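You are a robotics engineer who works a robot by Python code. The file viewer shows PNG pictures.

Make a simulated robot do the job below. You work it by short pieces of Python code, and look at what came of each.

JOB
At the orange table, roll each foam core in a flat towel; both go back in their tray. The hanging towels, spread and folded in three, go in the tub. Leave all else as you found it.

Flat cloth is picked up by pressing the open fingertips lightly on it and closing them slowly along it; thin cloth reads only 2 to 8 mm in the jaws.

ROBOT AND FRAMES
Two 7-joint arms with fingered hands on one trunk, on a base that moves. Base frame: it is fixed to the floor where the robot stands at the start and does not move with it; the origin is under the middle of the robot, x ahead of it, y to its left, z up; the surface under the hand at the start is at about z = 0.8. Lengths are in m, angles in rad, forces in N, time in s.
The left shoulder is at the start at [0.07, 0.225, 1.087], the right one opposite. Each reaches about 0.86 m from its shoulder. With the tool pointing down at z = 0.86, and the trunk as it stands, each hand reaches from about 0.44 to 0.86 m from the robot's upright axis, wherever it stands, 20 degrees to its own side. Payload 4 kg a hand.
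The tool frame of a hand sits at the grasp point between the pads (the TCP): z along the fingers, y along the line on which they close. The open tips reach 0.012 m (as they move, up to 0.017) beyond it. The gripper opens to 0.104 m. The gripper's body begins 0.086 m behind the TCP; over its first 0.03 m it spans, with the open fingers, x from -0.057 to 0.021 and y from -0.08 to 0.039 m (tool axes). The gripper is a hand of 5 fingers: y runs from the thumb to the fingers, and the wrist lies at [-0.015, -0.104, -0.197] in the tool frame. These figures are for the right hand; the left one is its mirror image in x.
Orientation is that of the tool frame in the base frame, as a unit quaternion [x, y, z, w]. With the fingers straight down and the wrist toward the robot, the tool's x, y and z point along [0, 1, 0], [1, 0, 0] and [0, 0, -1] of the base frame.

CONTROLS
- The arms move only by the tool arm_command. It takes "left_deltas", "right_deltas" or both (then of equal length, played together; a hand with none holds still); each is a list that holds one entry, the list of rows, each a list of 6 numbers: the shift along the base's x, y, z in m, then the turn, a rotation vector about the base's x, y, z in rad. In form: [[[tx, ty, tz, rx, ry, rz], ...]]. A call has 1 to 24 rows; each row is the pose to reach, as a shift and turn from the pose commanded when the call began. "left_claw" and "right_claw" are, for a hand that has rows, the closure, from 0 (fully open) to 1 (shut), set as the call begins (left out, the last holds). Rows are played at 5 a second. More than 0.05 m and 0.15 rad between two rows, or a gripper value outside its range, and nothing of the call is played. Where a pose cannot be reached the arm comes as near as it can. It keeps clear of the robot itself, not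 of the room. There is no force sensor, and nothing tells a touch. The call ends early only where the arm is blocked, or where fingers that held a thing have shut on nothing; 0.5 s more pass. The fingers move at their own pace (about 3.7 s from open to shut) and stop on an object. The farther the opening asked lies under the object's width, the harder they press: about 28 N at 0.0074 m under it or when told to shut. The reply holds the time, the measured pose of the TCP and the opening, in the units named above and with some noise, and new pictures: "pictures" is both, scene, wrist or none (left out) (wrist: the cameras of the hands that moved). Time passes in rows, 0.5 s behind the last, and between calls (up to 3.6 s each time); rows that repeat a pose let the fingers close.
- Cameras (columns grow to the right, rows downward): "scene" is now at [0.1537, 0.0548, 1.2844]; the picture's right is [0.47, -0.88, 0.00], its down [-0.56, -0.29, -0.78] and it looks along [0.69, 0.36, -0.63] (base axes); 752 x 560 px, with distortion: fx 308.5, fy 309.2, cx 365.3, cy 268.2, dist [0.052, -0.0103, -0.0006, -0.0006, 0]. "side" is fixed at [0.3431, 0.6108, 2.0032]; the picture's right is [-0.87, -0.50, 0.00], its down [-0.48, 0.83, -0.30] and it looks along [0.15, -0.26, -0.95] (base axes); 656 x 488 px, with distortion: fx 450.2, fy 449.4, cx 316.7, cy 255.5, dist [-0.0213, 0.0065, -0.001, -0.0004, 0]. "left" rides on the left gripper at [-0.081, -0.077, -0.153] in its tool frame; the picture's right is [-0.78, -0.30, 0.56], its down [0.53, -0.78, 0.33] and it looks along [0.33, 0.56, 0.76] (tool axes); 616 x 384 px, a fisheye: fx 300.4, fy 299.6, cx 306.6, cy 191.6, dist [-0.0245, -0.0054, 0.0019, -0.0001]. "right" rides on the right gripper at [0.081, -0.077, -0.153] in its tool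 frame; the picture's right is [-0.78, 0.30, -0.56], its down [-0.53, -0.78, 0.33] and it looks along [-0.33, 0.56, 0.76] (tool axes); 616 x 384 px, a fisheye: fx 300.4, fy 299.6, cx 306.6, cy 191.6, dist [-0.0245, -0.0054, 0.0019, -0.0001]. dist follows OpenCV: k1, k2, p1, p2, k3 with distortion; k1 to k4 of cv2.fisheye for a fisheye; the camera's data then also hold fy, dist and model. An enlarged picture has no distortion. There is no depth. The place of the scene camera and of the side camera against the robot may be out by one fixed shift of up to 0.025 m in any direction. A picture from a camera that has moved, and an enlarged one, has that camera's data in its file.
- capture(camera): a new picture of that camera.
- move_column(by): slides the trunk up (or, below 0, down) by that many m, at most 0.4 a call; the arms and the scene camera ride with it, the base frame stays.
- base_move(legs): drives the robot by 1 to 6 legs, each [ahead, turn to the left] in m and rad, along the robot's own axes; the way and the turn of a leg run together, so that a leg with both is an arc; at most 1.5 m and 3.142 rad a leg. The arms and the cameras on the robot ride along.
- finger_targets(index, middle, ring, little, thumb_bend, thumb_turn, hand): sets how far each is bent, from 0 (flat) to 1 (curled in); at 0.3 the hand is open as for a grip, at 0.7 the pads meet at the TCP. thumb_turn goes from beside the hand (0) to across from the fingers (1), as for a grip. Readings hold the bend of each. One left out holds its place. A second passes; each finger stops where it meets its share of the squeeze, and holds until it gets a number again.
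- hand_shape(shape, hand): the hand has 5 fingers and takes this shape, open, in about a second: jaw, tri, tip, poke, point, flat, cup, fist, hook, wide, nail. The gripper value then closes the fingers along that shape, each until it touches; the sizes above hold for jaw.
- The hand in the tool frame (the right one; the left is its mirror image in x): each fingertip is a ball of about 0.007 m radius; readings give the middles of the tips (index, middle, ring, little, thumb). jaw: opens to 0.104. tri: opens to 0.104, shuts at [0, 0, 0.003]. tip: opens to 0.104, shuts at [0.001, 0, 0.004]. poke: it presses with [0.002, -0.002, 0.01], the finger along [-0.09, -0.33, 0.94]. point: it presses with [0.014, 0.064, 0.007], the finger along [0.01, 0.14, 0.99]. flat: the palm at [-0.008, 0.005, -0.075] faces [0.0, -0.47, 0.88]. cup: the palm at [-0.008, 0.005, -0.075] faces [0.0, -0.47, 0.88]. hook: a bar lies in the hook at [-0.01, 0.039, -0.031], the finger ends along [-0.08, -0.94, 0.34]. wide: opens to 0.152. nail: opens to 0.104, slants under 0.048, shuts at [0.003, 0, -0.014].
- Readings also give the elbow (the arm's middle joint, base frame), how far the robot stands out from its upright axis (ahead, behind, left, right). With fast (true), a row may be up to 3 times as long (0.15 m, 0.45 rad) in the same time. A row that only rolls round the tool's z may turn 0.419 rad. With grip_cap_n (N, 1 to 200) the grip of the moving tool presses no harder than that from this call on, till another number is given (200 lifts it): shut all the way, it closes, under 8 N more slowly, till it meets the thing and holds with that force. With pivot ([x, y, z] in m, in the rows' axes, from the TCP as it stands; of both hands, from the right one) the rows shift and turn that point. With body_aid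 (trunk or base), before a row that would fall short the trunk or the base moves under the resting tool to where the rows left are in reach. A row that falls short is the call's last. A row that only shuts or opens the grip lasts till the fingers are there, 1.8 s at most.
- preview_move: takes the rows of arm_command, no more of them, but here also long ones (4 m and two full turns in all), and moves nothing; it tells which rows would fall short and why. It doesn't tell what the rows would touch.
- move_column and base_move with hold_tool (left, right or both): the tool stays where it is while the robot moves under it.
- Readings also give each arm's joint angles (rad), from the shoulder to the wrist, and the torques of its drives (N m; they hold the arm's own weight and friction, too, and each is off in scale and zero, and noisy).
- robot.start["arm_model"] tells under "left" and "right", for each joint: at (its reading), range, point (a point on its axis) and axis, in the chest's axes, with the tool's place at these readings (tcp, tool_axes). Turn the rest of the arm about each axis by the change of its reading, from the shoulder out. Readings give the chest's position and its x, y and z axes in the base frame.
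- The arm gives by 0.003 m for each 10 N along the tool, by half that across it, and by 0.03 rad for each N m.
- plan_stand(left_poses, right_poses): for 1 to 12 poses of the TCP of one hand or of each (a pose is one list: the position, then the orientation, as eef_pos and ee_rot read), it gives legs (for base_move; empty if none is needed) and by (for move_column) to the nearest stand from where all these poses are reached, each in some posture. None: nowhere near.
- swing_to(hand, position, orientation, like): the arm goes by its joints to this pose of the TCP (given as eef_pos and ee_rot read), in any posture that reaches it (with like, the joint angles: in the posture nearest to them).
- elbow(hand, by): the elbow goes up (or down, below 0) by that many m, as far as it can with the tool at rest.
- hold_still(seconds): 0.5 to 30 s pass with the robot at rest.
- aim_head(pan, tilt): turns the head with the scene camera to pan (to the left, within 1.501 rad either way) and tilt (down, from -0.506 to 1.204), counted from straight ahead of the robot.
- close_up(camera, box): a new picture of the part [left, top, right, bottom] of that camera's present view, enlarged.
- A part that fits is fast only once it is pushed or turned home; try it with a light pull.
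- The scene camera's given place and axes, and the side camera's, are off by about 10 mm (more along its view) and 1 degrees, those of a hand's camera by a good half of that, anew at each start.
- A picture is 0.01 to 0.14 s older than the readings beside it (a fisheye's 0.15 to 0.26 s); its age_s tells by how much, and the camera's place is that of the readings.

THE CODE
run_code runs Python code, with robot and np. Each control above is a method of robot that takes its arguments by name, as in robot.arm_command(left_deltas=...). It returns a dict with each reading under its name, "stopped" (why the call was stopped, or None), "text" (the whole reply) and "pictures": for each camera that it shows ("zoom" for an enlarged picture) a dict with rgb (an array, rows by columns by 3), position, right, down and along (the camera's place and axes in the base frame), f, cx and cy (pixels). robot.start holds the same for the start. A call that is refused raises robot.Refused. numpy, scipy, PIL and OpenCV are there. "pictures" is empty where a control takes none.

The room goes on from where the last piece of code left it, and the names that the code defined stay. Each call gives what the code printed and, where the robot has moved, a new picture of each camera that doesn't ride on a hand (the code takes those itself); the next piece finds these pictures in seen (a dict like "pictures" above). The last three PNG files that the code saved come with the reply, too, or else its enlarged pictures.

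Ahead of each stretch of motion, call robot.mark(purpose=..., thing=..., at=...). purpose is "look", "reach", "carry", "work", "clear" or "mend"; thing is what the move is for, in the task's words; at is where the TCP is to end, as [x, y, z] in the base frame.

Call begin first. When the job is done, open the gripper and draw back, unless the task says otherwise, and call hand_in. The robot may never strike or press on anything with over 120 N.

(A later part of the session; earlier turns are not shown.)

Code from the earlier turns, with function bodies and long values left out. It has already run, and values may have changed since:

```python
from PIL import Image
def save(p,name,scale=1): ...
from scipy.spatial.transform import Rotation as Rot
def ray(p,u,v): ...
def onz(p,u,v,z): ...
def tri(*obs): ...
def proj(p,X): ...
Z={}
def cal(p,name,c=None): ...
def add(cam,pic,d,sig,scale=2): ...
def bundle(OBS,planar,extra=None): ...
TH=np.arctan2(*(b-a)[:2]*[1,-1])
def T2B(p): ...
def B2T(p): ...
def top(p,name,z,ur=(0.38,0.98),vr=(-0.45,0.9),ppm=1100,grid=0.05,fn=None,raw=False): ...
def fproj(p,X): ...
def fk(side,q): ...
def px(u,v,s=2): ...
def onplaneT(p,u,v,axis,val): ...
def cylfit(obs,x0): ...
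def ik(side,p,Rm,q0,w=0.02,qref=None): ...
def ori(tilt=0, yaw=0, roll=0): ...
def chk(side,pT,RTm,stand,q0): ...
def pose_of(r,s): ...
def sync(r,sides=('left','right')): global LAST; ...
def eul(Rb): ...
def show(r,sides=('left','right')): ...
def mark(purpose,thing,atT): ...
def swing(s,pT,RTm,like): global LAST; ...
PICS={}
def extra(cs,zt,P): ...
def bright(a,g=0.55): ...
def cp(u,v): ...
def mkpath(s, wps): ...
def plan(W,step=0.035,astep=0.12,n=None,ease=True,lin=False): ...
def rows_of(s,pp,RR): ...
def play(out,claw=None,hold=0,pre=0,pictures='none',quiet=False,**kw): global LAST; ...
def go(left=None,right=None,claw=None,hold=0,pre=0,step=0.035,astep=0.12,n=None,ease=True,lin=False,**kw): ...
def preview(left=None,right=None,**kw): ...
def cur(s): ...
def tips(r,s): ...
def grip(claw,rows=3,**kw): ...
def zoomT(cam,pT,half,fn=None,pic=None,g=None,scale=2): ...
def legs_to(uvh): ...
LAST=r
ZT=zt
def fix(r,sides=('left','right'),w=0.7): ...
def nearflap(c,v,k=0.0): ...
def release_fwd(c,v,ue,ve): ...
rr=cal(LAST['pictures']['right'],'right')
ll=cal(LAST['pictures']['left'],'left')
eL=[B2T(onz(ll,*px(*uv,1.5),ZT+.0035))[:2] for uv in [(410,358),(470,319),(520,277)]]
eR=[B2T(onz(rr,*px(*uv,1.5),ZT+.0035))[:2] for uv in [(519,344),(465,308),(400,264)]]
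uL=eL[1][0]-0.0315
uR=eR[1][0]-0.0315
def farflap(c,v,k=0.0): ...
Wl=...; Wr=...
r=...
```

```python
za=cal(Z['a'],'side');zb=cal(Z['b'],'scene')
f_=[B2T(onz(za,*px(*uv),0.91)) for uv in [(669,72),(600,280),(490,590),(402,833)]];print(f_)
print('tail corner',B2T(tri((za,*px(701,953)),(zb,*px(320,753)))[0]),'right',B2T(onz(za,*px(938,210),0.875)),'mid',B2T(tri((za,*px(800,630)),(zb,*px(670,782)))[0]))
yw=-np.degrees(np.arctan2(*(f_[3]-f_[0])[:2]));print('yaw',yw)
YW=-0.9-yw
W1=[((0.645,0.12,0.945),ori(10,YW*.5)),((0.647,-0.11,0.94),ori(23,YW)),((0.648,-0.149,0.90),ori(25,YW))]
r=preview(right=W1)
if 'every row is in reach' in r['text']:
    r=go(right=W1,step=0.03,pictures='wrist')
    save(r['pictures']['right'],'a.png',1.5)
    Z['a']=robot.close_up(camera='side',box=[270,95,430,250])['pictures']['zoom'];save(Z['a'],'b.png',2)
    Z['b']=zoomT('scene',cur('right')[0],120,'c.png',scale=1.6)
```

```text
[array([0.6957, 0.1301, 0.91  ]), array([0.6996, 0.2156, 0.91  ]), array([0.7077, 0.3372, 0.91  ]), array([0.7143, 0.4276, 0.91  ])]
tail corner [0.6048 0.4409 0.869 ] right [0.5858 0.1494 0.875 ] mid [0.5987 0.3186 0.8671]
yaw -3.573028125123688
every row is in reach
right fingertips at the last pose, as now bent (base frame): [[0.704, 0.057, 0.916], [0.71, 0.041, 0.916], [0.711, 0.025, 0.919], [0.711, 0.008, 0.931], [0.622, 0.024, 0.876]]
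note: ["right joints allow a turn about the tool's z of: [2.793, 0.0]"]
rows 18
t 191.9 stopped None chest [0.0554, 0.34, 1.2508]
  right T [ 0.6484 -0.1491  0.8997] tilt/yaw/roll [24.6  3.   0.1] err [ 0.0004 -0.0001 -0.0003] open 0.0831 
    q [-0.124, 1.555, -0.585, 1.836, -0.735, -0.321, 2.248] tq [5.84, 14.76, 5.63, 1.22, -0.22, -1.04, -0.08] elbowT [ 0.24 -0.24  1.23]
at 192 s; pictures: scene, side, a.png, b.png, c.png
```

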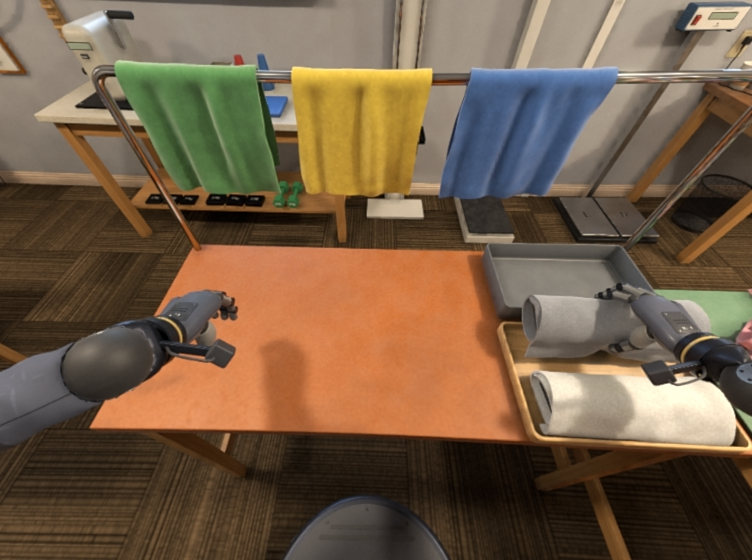

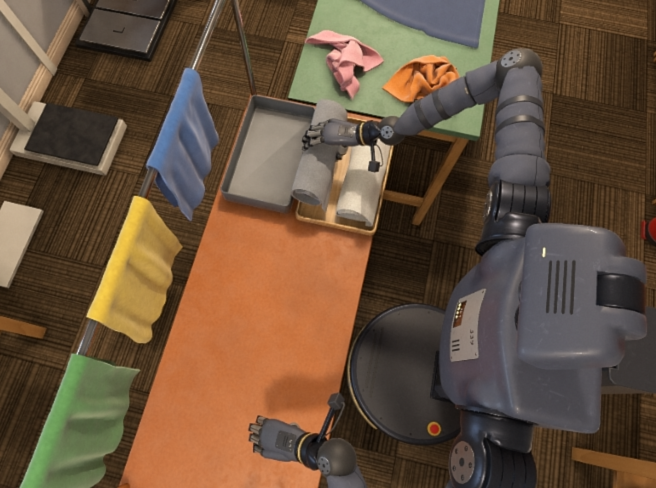

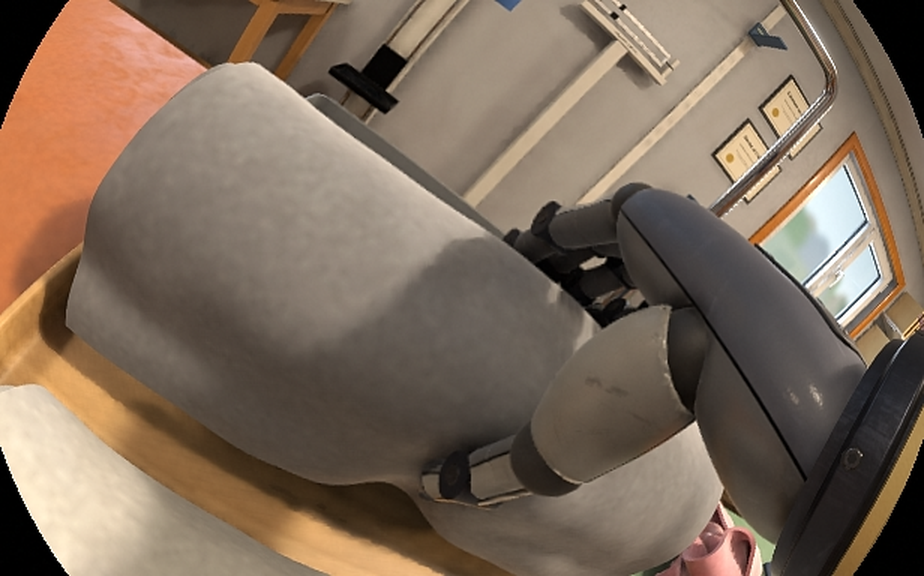

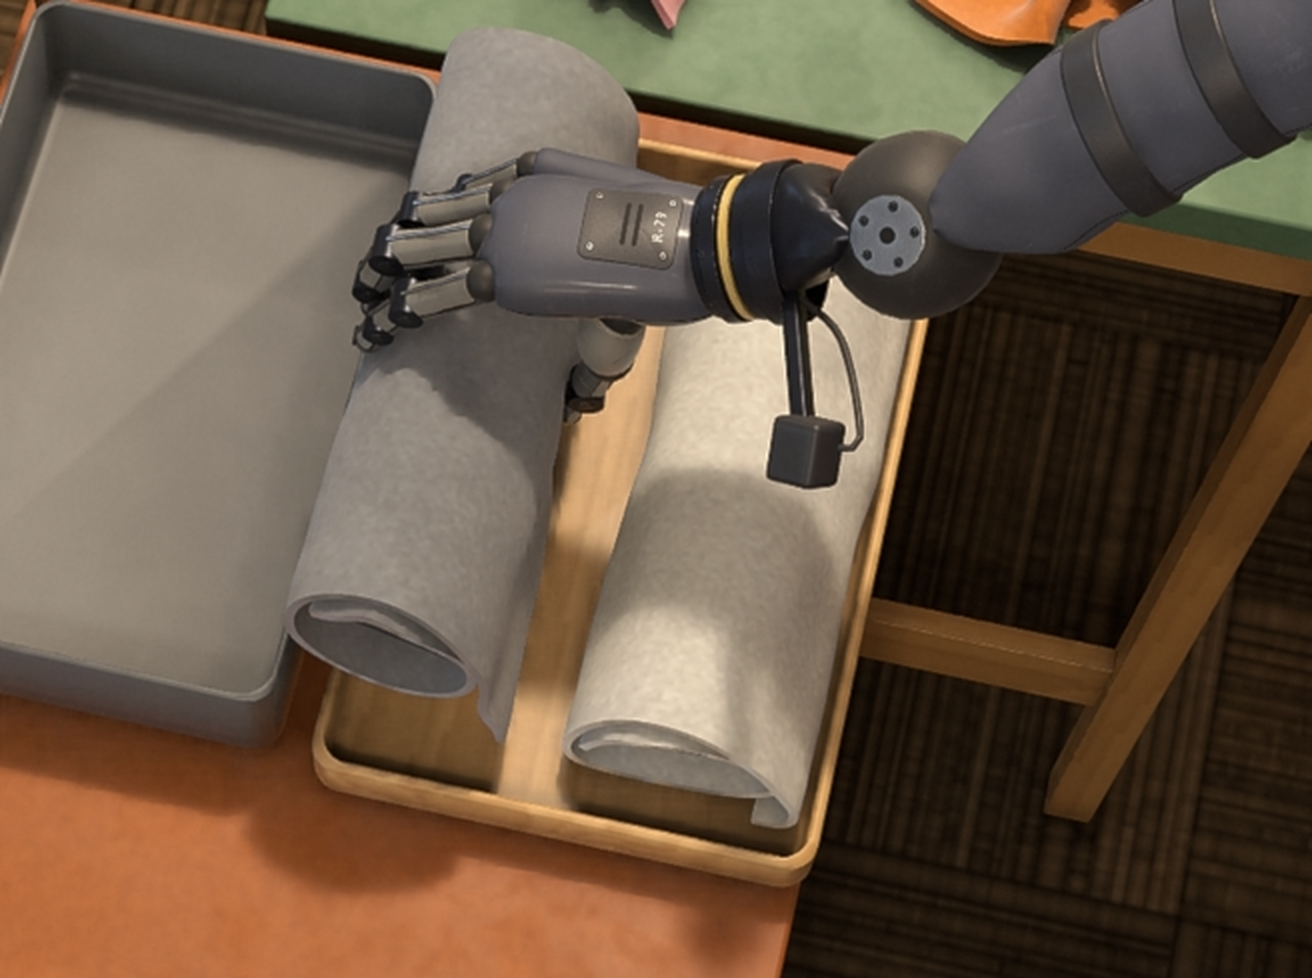

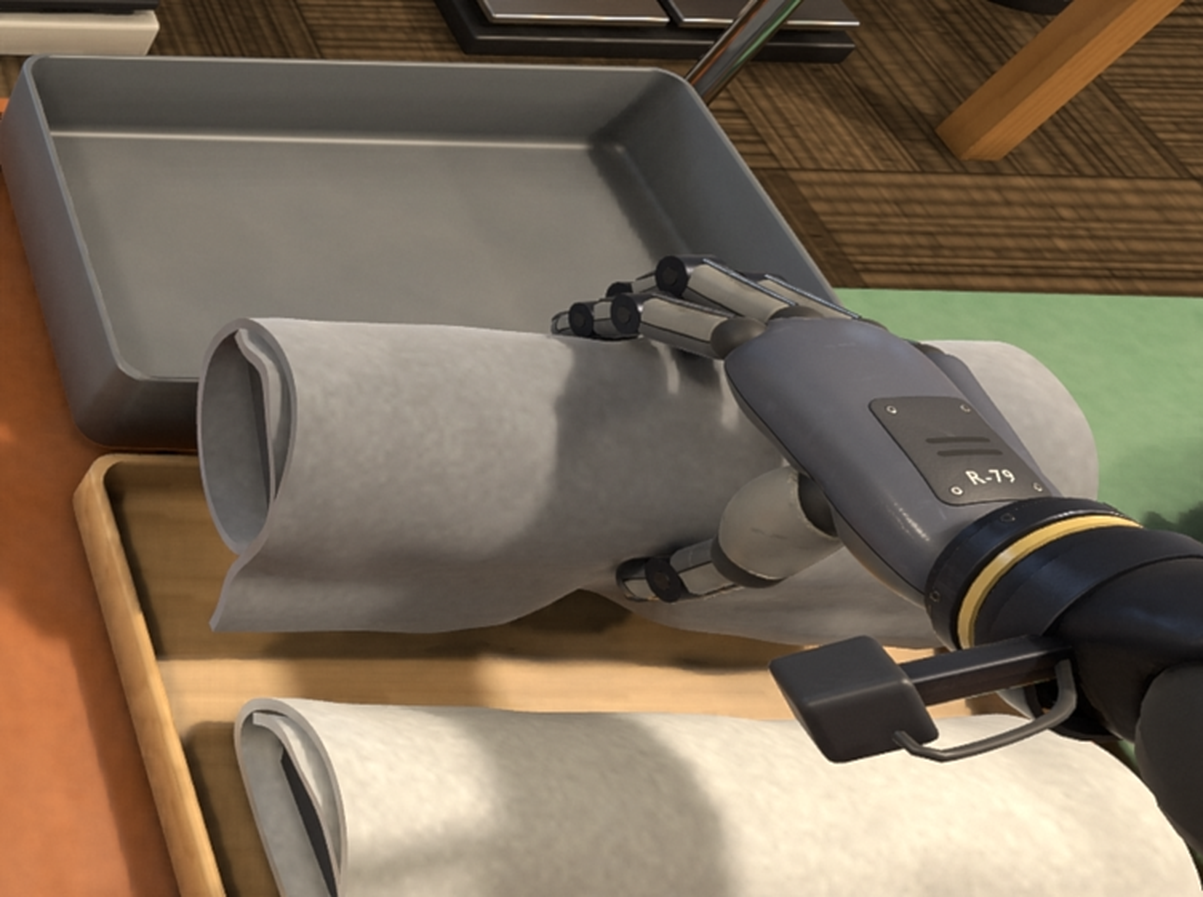

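```python
za=cal(Z['a'],'side');zb=cal(Z['b'],'scene')
X,e=tri((za,*px(499,742)),(zb,*px(214,630,1.6)));print('tail corner',B2T(X),e)
print('end outline',[onplaneT(zb,*px(*uv,1.6),1,-0.008) for uv in [(243,320),(215,345),(199,400),(204,470),(222,530),(240,554)]])
print('end outline side',[onplaneT(za,*px(*uv),1,-0.008) for uv in [(287,615),(305,650),(350,680),(420,697),(468,692)]])
print('far',[B2T(onz(za,*px(*uv),0.90)) for uv in [(445,60),(410,190),(335,440),(288,610)]])
print('right end',B2T(onz(za,*px(500,28),0.925)))
```

```text
tail corner [ 0.6001 -0.0026  0.8312] 0.0007759495447214521
end outline [array([ 0.6915, -0.008 ,  0.9202]), array([ 0.6965, -0.008 ,  0.8953]), array([ 0.686 , -0.008 ,  0.8697]), array([ 0.6604, -0.008 ,  0.8555]), array([ 0.6334, -0.008 ,  0.8537]), array([ 0.6189, -0.008 ,  0.8608])]
end outline side [array([ 0.6973, -0.008 ,  0.9047]), array([ 0.6909, -0.008 ,  0.872 ]), array([ 0.6711, -0.008 ,  0.8498]), array([ 0.6386, -0.008 ,  0.8479]), array([ 0.6165, -0.008 ,  0.8651])]
far [array([ 0.697 , -0.3014,  0.9   ]), array([ 0.6964, -0.2299,  0.9   ]), array([ 0.6986, -0.0977,  0.9   ]), array([ 0.6983, -0.0125,  0.9   ])]
right end [ 0.6722 -0.3062  0.925 ]
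at 192 s; pictures: none, as the robot has not moved
```

```python
W1=[((0.652,-0.147,0.877),ori(25,YW)),((0.639,-0.147,0.859),ori(17,YW)),((0.630,-0.147,0.844),ori(7,YW)),((0.628,-0.147,0.837),ori(3,YW))]
r=preview(right=W1)
if 'every row is in reach' in r['text']:
    r=go(right=W1,step=0.008,astep=0.05,pictures='wrist')
    save(r['pictures']['right'],'a.png',1.5)
    Z['a']=robot.close_up(camera='side',box=[270,95,430,250])['pictures']['zoom'];save(Z['a'],'b.png',2)
    Z['b']=zoomT('scene',cur('right')[0],120,'c.png',scale=1.6)
```

```text
every row is in reach
right fingertips at the last pose, as now bent (base frame): [[0.687, 0.055, 0.836], [0.692, 0.039, 0.835], [0.696, 0.023, 0.839], [0.699, 0.007, 0.852], [0.597, 0.019, 0.831]]
note: ["right joints allow a turn about the tool's z of: [2.793, 0.0]"]
rows 13
t 195.4 stopped None chest [0.0552, 0.3403, 1.2509]
  right T [ 0.6284 -0.1467  0.8389] tilt/yaw/roll [3.  2.8 0.3] err [0.0004 0.0003 0.0019] open 0.0828 
    q [0.527, 1.442, -1.138, 1.724, 0.799, -0.367, 0.735] tq [5.65, 11.15, 3.94, 1.43, -0.1, 0.08, -0.09] elbowT [ 0.27 -0.24  1.2 ]
at 195 s; pictures: scene, side, a.png, b.png, c.png
```

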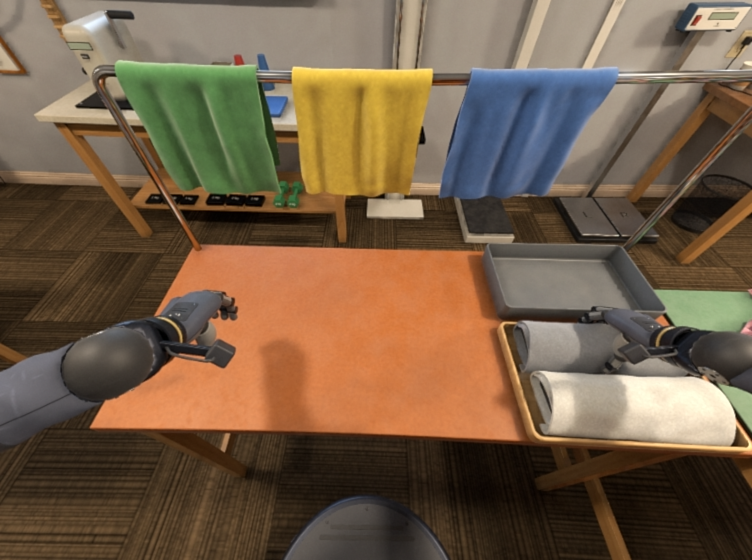

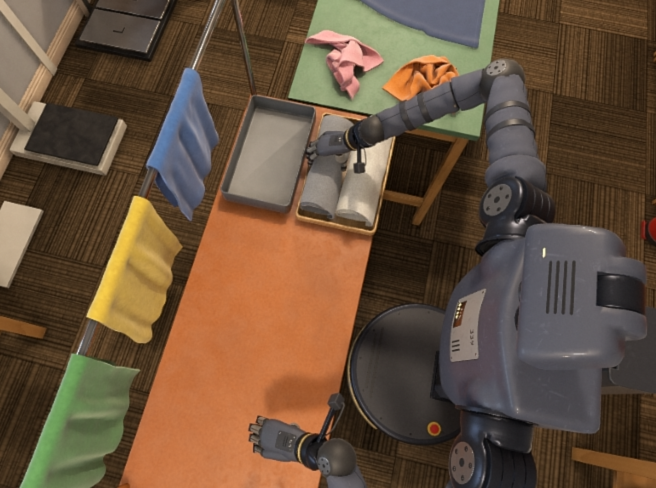

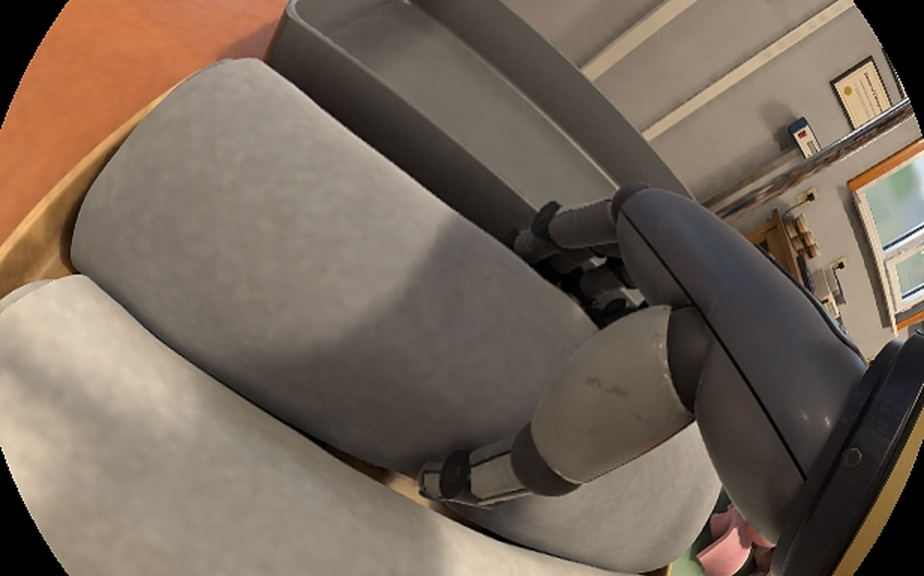

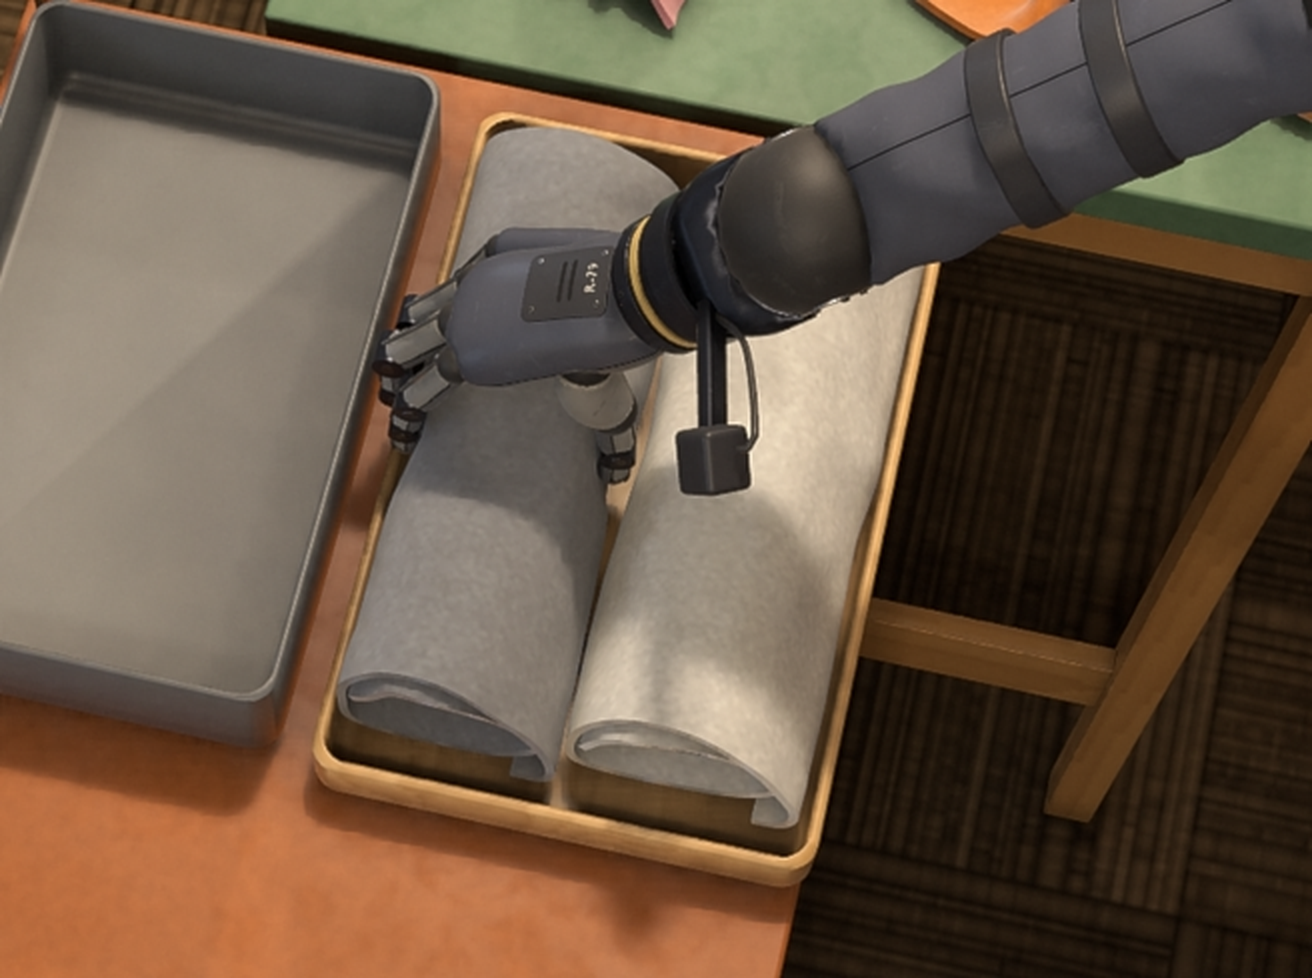

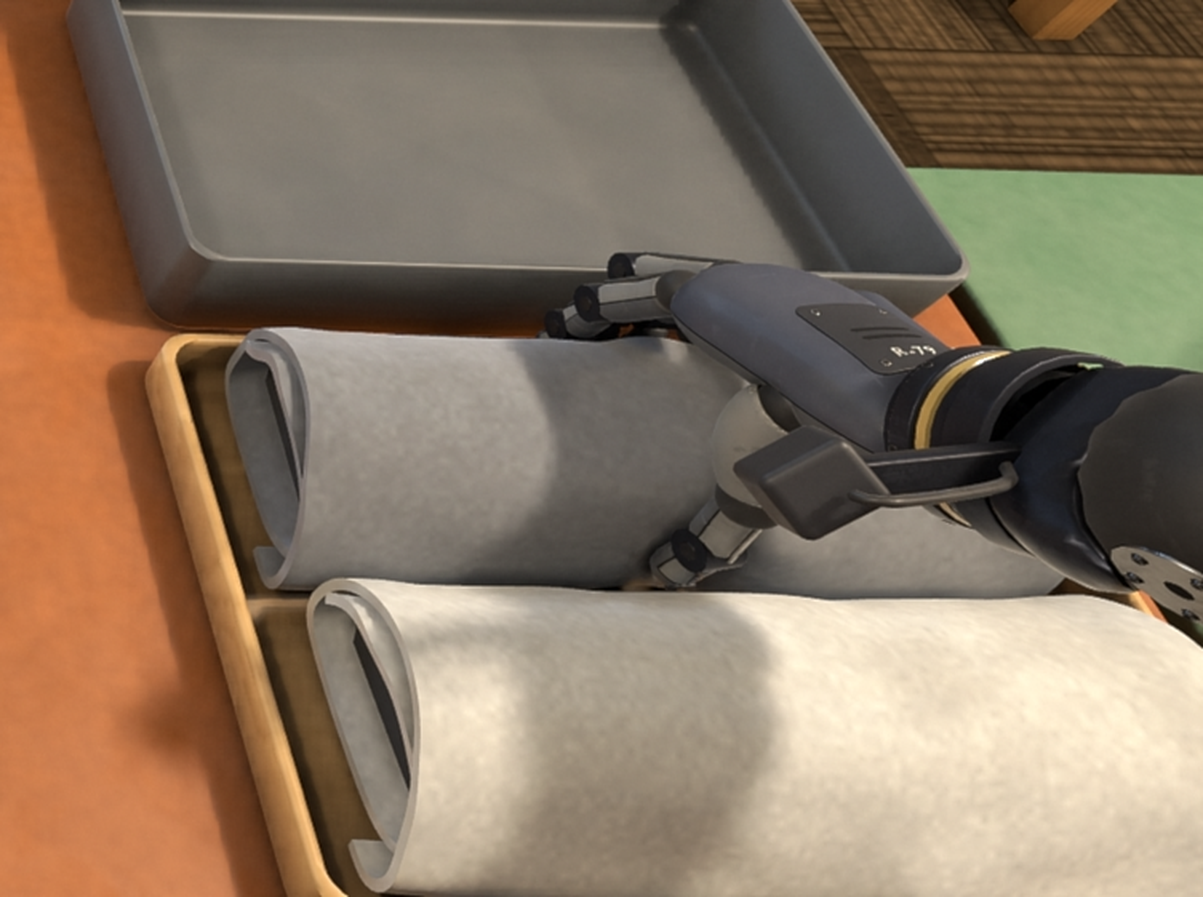

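```python
mark('clear','core rolled in the grey towel',(0.628,-0.147,0.93))
r=go(right=[((0.627,-0.147,0.853),ori(3,YW)),((0.626,-0.147,0.89),ori(5,YW)),((0.63,-0.145,0.935),ori(12,YW))],claw={'right':0.07},pre=3,step=0.02,grip_cap_n=20)
Z['a']=robot.close_up(camera='side',box=[270,95,430,250])['pictures']['zoom'];save(Z['a'],'a.png',2)
Z['hs']=robot.close_up(camera='scene',box=[405,50,645,215])['pictures']['zoom'];save(Z['hs'],'b.png',2)
Z['hd']=robot.close_up(camera='side',box=[120,55,260,235])['pictures']['zoom'];save(Z['hd'],'c.png',2)
```

```text
note: ["right joints allow a turn about the tool's z of: [2.618, 0.0]"]
rows 10
t 198.1 stopped None chest [0.0551, 0.34, 1.2508]
  right T [ 0.6305 -0.144   0.9351] tilt/yaw/roll [12.   2.5  0. ] err [0.0005 0.001  0.0001] open 0.0955 
    q [0.572, 1.649, -1.107, 1.941, 0.595, -0.325, 1.023] tq [6.01, 11.75, 6.11, 0.61, -0.26, 0.29, 0.0] elbowT [ 0.23 -0.24  1.26]
at 198 s; pictures: scene, side, a.png, b.png, c.png
```

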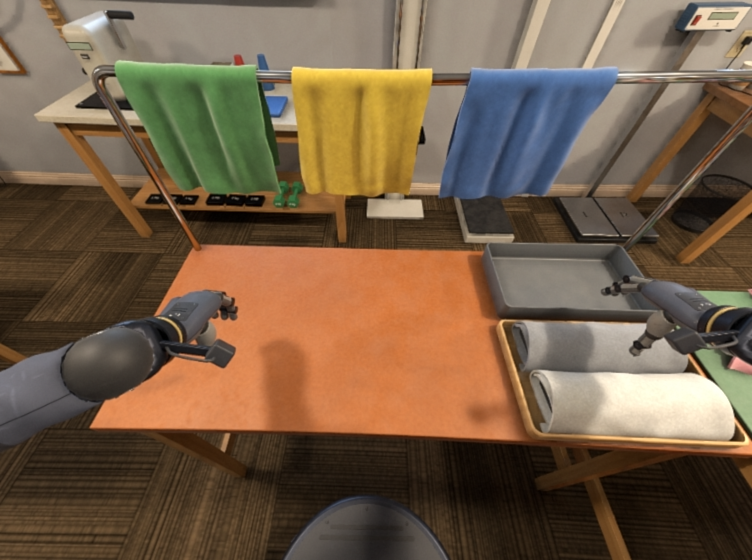

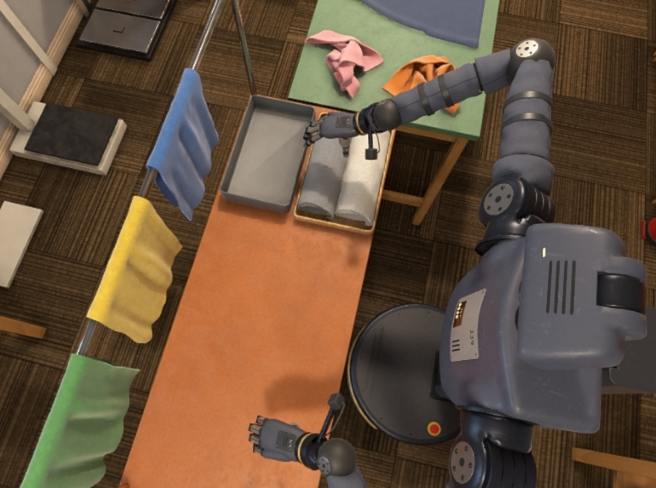

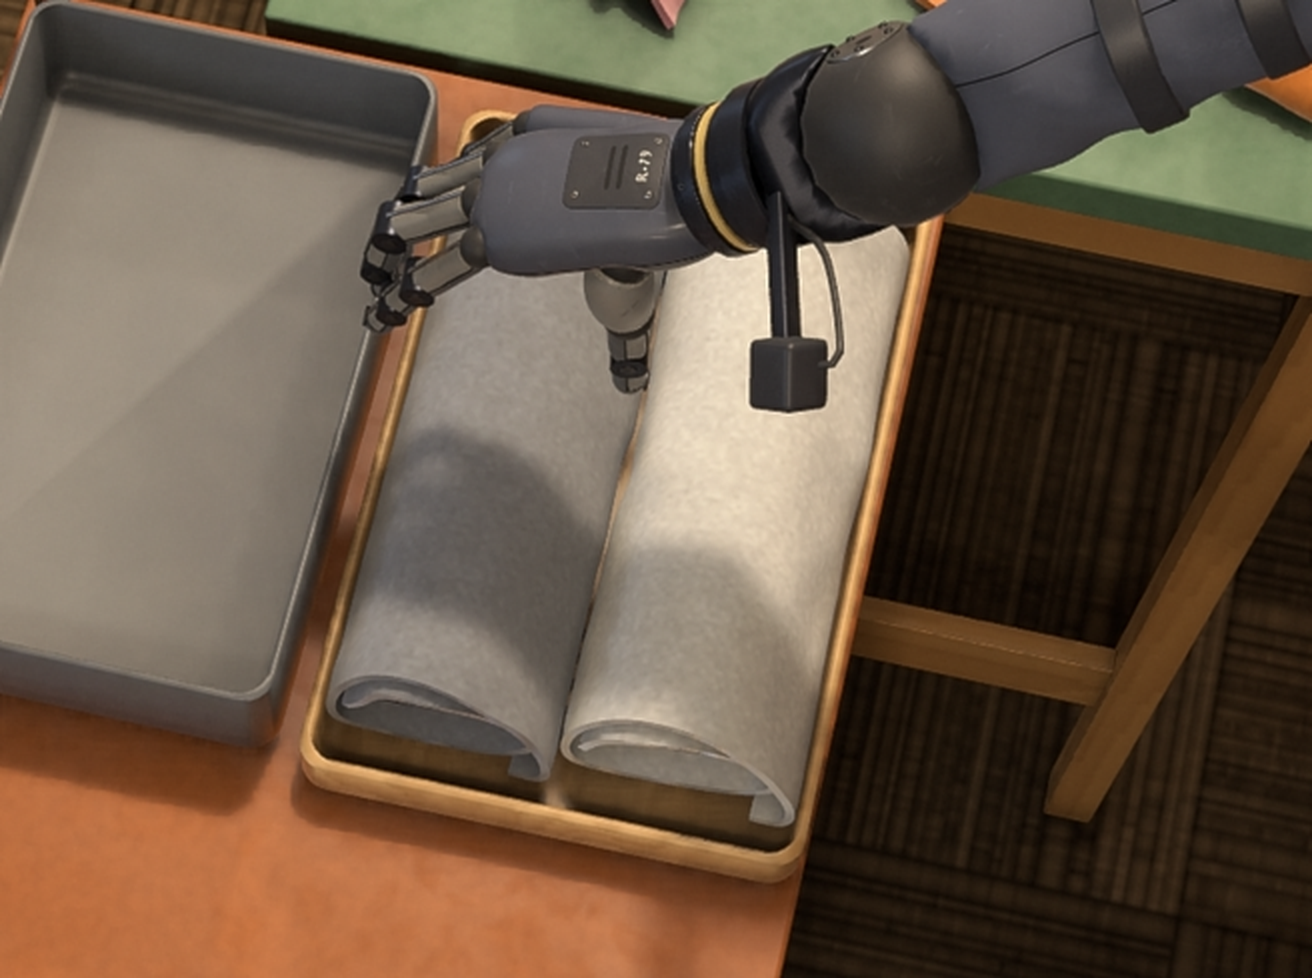

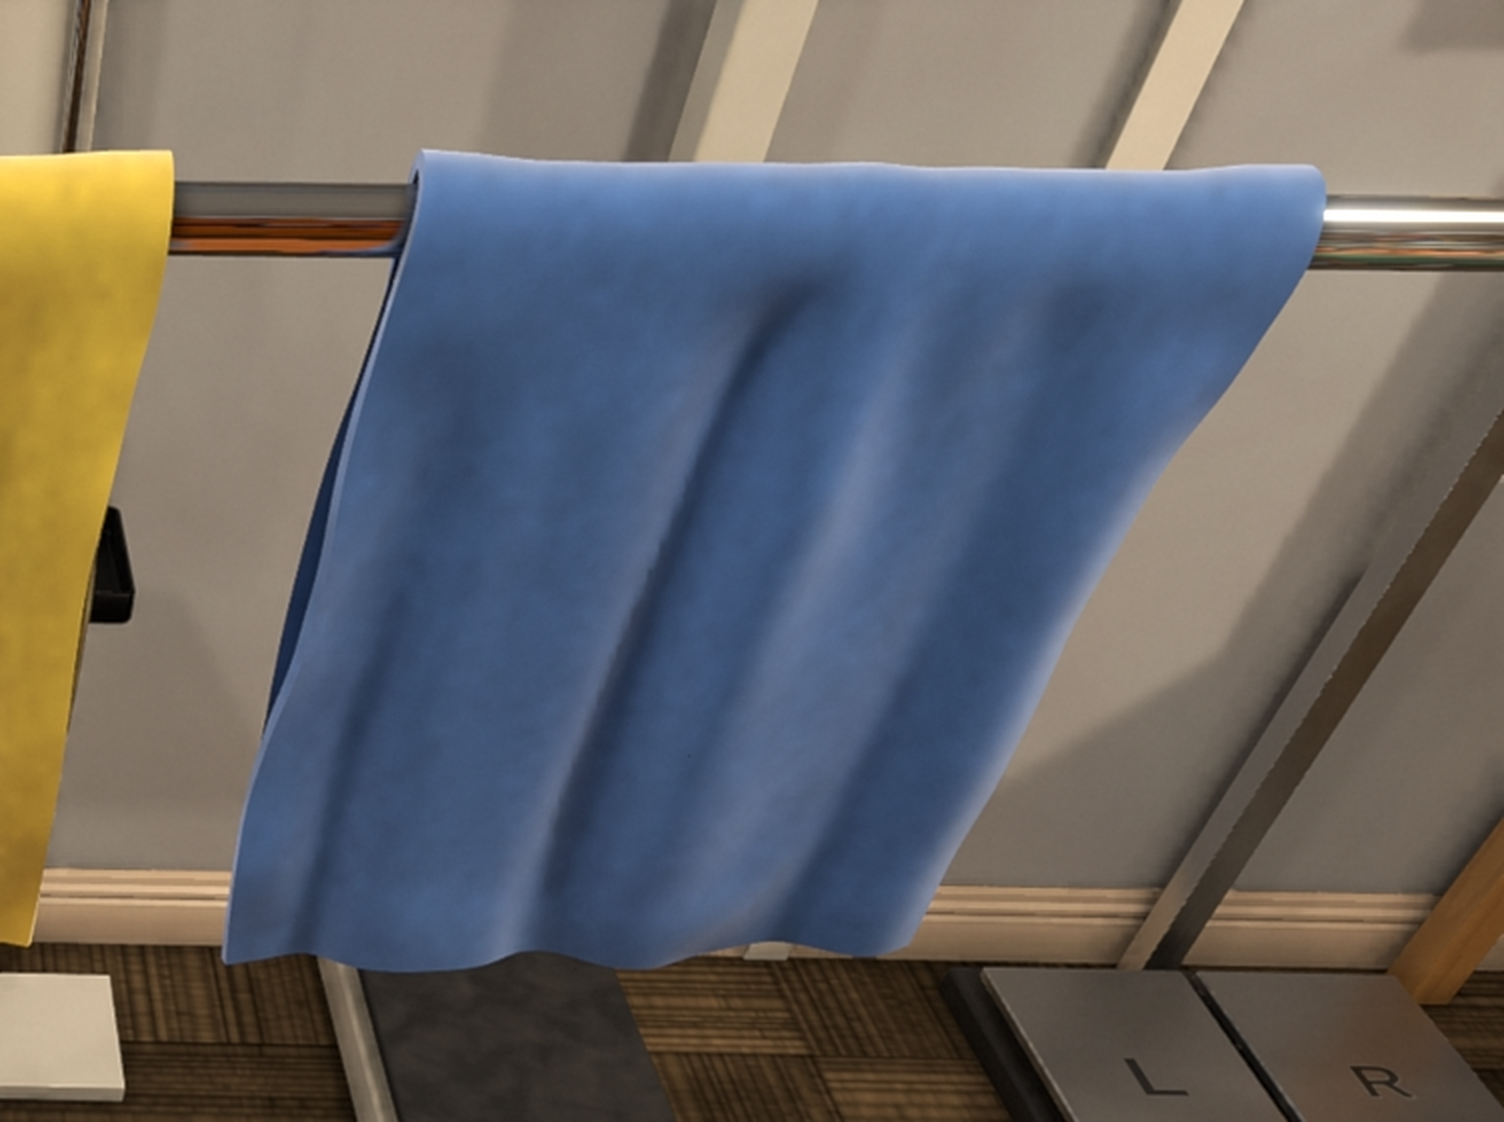

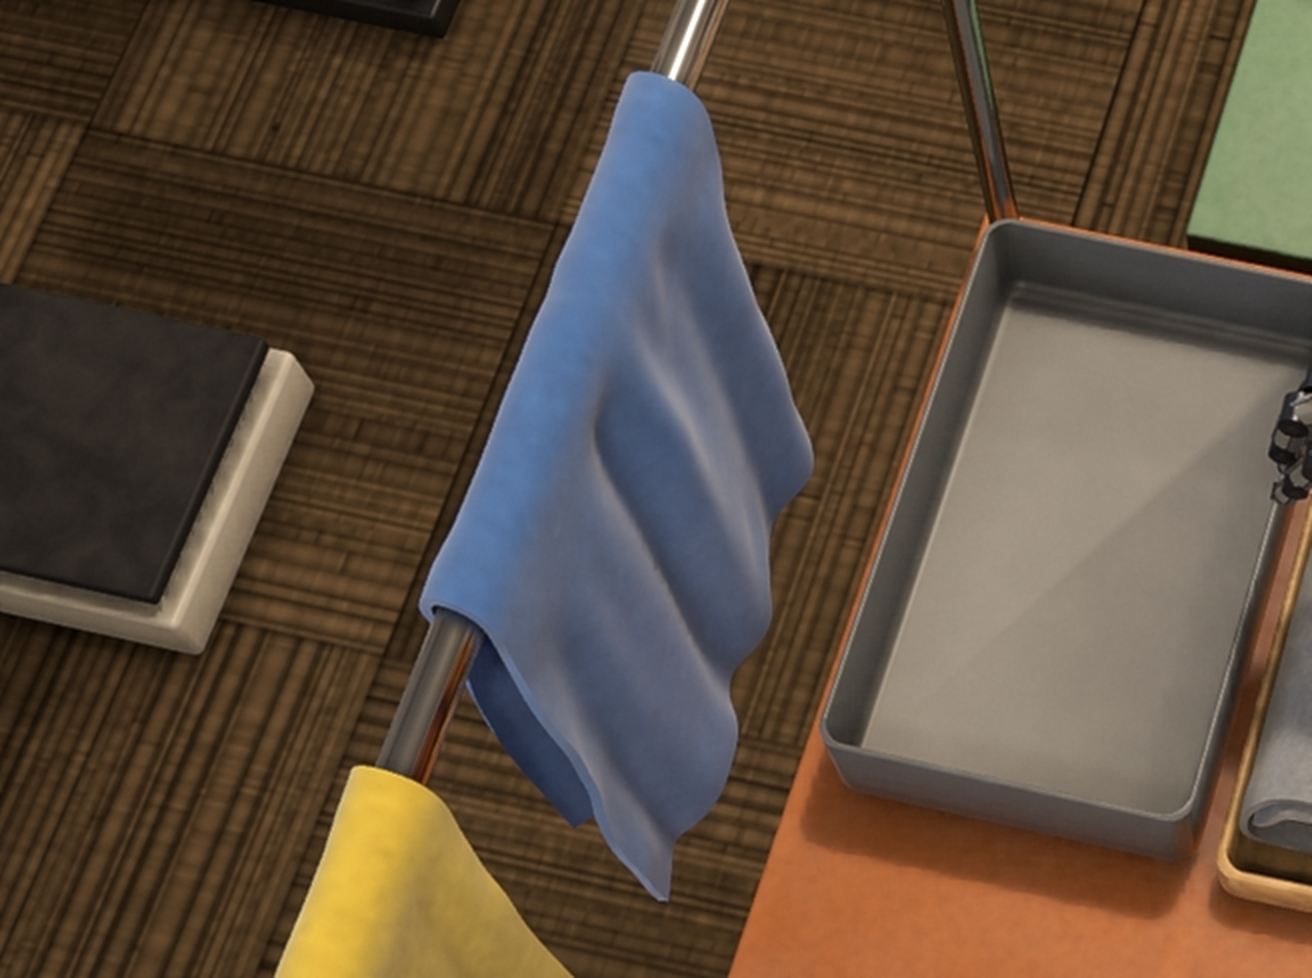

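```python
hs=cal(Z['hs'],'scene');hd=cal(Z['hd'],'side')
X,e=tri((hs,*px(225,964)),(hd,*px(667,902)));print('left corner',B2T(X),e)
for z in (1.008,1.016):
    print(z,'side ',np.array([B2T(onz(hd,*px(*uv),z))[:2] for uv in [(667,902),(672,845),(715,800),(738,740),(731,690),(770,620),(770,540),(778,510),(812,470),(808,440)]]).T)
    print(z,'scene',np.array([B2T(onz(hs,*px(*uv),z))[:2] for uv in [(225,964),(310,954),(420,971),(490,964),(540,951),(640,968),(720,950),(775,938),(870,957),(910,945)]]).T)
Z['hr']=zoomT('right',(0.9,-0.03,1.05),90,'a.png',scale=1.6)
Z['hl']=zoomT('left',(0.9,0.3,1.05),120,'b.png',scale=1.6)
```

```text
left corner [0.8972 0.1668 1.0046] 5.6120681275250886e-06
1.008 side  [[ 0.8959  0.9024  0.8903  0.8892  0.9001  0.8934  0.906   0.9072  0.8979  0.9046]
 [ 0.1679  0.141   0.1153  0.0842  0.0608  0.0221 -0.0181 -0.0344 -0.0587 -0.0739]]
1.008 scene [[ 0.8926  0.8994  0.8908  0.8956  0.9037  0.8949  0.9063  0.914   0.9039  0.9114]
 [ 0.168   0.1372  0.1002  0.0748  0.0555  0.0226 -0.0084 -0.0301 -0.0603 -0.0769]]
1.016 side  [[ 0.8928  0.8992  0.8872  0.8862  0.897   0.8903  0.9029  0.904   0.8948  0.9014]
 [ 0.1704  0.1437  0.1183  0.0875  0.0642  0.0258 -0.0141 -0.0302 -0.0544 -0.0695]]
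1.016 scene [[ 0.8818  0.8884  0.88    0.8847  0.8927  0.8841  0.8953  0.9028  0.8929  0.9003]
 [ 0.1708  0.1406  0.1042  0.0793  0.0604  0.0281 -0.0024 -0.0236 -0.0533 -0.0695]]
at 198 s; pictures: a.png, b.png
```

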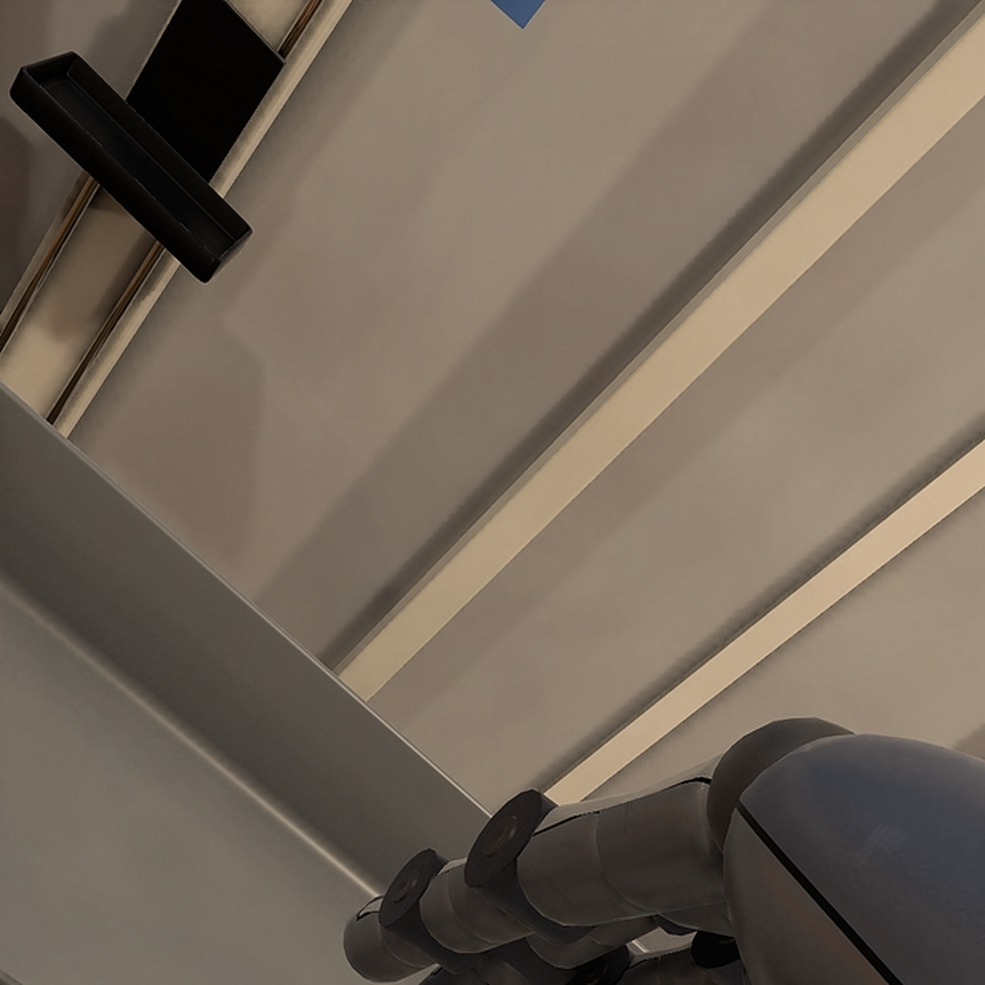

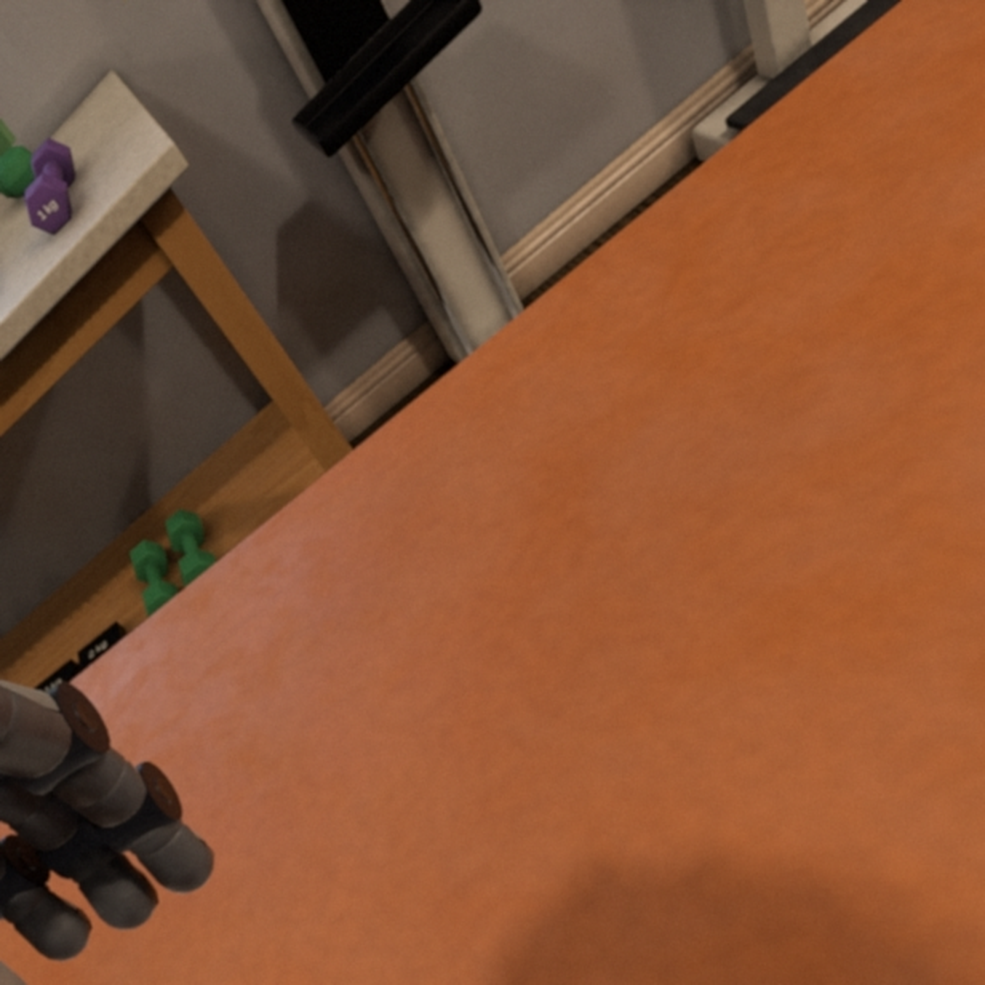

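```python
X,e=tri((hs,*px(910,945)),(cal(Z['hr'],'right'),*px(524,28,1.6)),(cal(PICS['r5'],'right'),*px(1070,366)));print('right corner',B2T(X),e)
print('back flap corner',B2T(tri((hd,*px(575,827)),(cal(PICS['r5'],'right'),*px(1002,119)))[0]))
def sideo(s,psi,rot=0):
    p=np.radians(psi);g=1 if s=='right' else -1
    z=np.array([np.cos(p),g*np.sin(p),0]);y=np.array([np.sin(p),-g*np.cos(p),0]);x=np.cross(y,z)
    return Rot.from_euler('y',rot,degrees=True).as_matrix()@np.stack([x,y,z],1)
def orid(s,tilt=0,spin=12,yaw=0):
    g=1 if s=='right' else -1
    return ori(tilt,yaw)@Rot.from_euler('z',-g*spin,degrees=True).as_matrix()
print(orid('right')[:,1],orid('left')[:,1])
def stand(zc=None):
    c=B2T(LAST['chest position']);return (c[0],c[1],np.degrees(LAST['robot x, y, heading'][2]-TH),zc or c[2])
def seqchk(s,wps,zc=None,q0=None):
    q=np.array(LAST[s+'_joint angles']) if q0 is None else q0
    for p,R_ in wps:
        st=stand(zc);u,v,h,z_=st;Rh=Rot.from_euler('z',h,degrees=True).as_matrix()
        q,e,el=ik(s,Rh.T@(np.array(p)-[u,v,z_]),Rh.T@R_,q,w=0.02,qref=0.7*q+0.3*np.array([0.6,0.7,-0.9,2.0,0.0,-0.8,1.0]))
        print('  ',s,np.round(p,3),q.round(2),round(e,4),'elbow',(Rh@el+[u,v,z_]).round(2))
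for s,g in(('right',-1),('left',1)):
    seqchk(s,[((0.82,0.047+g*0.11,1.02),sideo(s,35)),((0.897,0.047+g*0.097,1.03),sideo(s,50)),((0.78,0.047+g*0.097,1.09),sideo(s,50,15)),((0.68,0.047+g*0.097,1.26),sideo(s,50,35)),((0.60,0.047+g*0.097,1.33),sideo(s,50,45)),((0.70,0.3+g*0.097,1.32),sideo(s,50,45)),((0.84,0.3+g*0.097,1.26),sideo(s,50,40)),((0.64,0.3+g*0.097,1.05),sideo(s,50,45)),((0.52,0.3+g*0.097,0.92),sideo(s,50,50)),((0.44,0.3+g*0.097,0.845),sideo(s,50,55))])
```

```text
right corner [ 0.9009 -0.0679  1.0185] 0.004385652764138798
back flap corner [0.9225 0.1631 1.0665]
[0.9781 0.2079 0.    ] [ 0.9781 -0.2079  0.    ]
   right [ 0.82  -0.063  1.02 ] [ 0.52  1.07 -0.92  1.56  2.13  0.54  0.63] 0.0 elbow [ 0.32 -0.19  1.11]
   right [ 0.897 -0.05   1.03 ] [ 0.95  0.92 -1.29  1.08  1.17  0.37  1.73] 0.0001 elbow [ 0.4  -0.16  1.13]
   right [ 0.78 -0.05  1.09] [ 0.32  1.25 -0.45  1.77  0.76 -0.24  2.13] 0.0001 elbow [ 0.28 -0.22  1.15]
   right [ 0.68 -0.05  1.26] [ 0.74  1.67 -0.41  2.02  1.61 -0.87  1.93] 0.0 elbow [ 0.22 -0.24  1.28]
   right [ 0.6  -0.05  1.33] [ 0.96  1.66 -0.24  2.    1.82 -1.39  1.96] 0.0 elbow [ 0.22 -0.24  1.28]
   right [0.7   0.203 1.32 ] [ 1.47  0.65 -0.71  1.99  1.13 -1.82  2.53] 0.0 elbow [ 0.49 -0.1   1.24]
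   right [0.84  0.203 1.26 ] [ 1.29  0.51 -0.71  1.62  0.82 -1.5   2.21] 0.0 elbow [ 0.51 -0.06  1.18]
   right [0.64  0.203 1.05 ] [ 0.5   0.74 -0.62  2.39  0.5  -1.51  2.5 ] 0.0 elbow [ 0.36 -0.12  1.04]
   right [0.52  0.203 0.92 ] [-0.11  0.79 -0.66  2.49  0.06 -1.25  2.55] 0.0019 elbow [ 0.21 -0.14  1.01]
   right [0.44  0.203 0.845] [-0.49  0.74 -0.63  2.43 -0.17 -1.05  2.53] 0.0 elbow [ 0.12 -0.13  1.02]
   left [0.82  0.157 1.02 ] [ 0.51 -0.38 -0.72  1.05 -1.38 -0.82  2.98] 0.0025 elbow [0.38 0.4  1.  ]
   left [0.897 0.144 1.03 ] [ 0.73 -0.38 -0.51  0.8  -1.34 -0.38  2.98] 0.0079 elbow [0.43 0.41 1.04]
   left [0.78  0.144 1.09 ] [ 0.52 -0.32 -0.7   1.52 -0.56 -0.96  2.23] 0.0 elbow [0.38 0.43 0.99]
   left [0.68  0.144 1.26 ] [ 1.05 -0.38 -0.74  1.76 -0.05 -1.92  2.32] 0.0 elbow [0.48 0.41 1.11]
   left [0.6   0.144 1.33 ] [ 1.69 -0.15 -0.97  1.74  0.9  -1.99  2.98] 0.0055 elbow [0.53 0.48 1.3 ]
   left [0.7   0.397 1.32 ] [ 1.38  0.43 -0.59  1.95  0.97 -1.95  2.47] 0.0 elbow [0.51 0.67 1.21]
   left [0.84  0.397 1.26 ] [ 1.25  0.34 -0.62  1.58  0.69 -1.56  2.16] 0.0 elbow [0.52 0.64 1.17]
   left [0.64  0.397 1.05 ] [ 0.47  0.53 -0.6   2.35  0.4  -1.61  2.38] 0.0 elbow [0.36 0.7  1.  ]
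   left [0.52  0.397 0.92 ] [-0.11  0.61 -0.66  2.47  0.02 -1.33  2.4 ] 0.0 elbow [0.19 0.71 0.97]
   left [0.44  0.397 0.845] [-0.46  0.6  -0.65  2.4  -0.17 -1.1   2.4 ] 0.0 elbow [0.1  0.71 0.99]
at 198 s; pictures: none, as the robot has not moved
```

```python
Z['ys']=robot.close_up(camera='scene',box=[250,55,470,220])['pictures']['zoom'];save(Z['ys'],'a.png',2)
Z['yd']=robot.close_up(camera='side',box=[45,185,255,395])['pictures']['zoom'];save(Z['yd'],'b.png',2)
Z['gs']=robot.close_up(camera='scene',box=[85,50,305,215])['pictures']['zoom'];save(Z['gs'],'c.png',2)
```

```text
at 198 s; pictures: a.png, b.png, c.png
```

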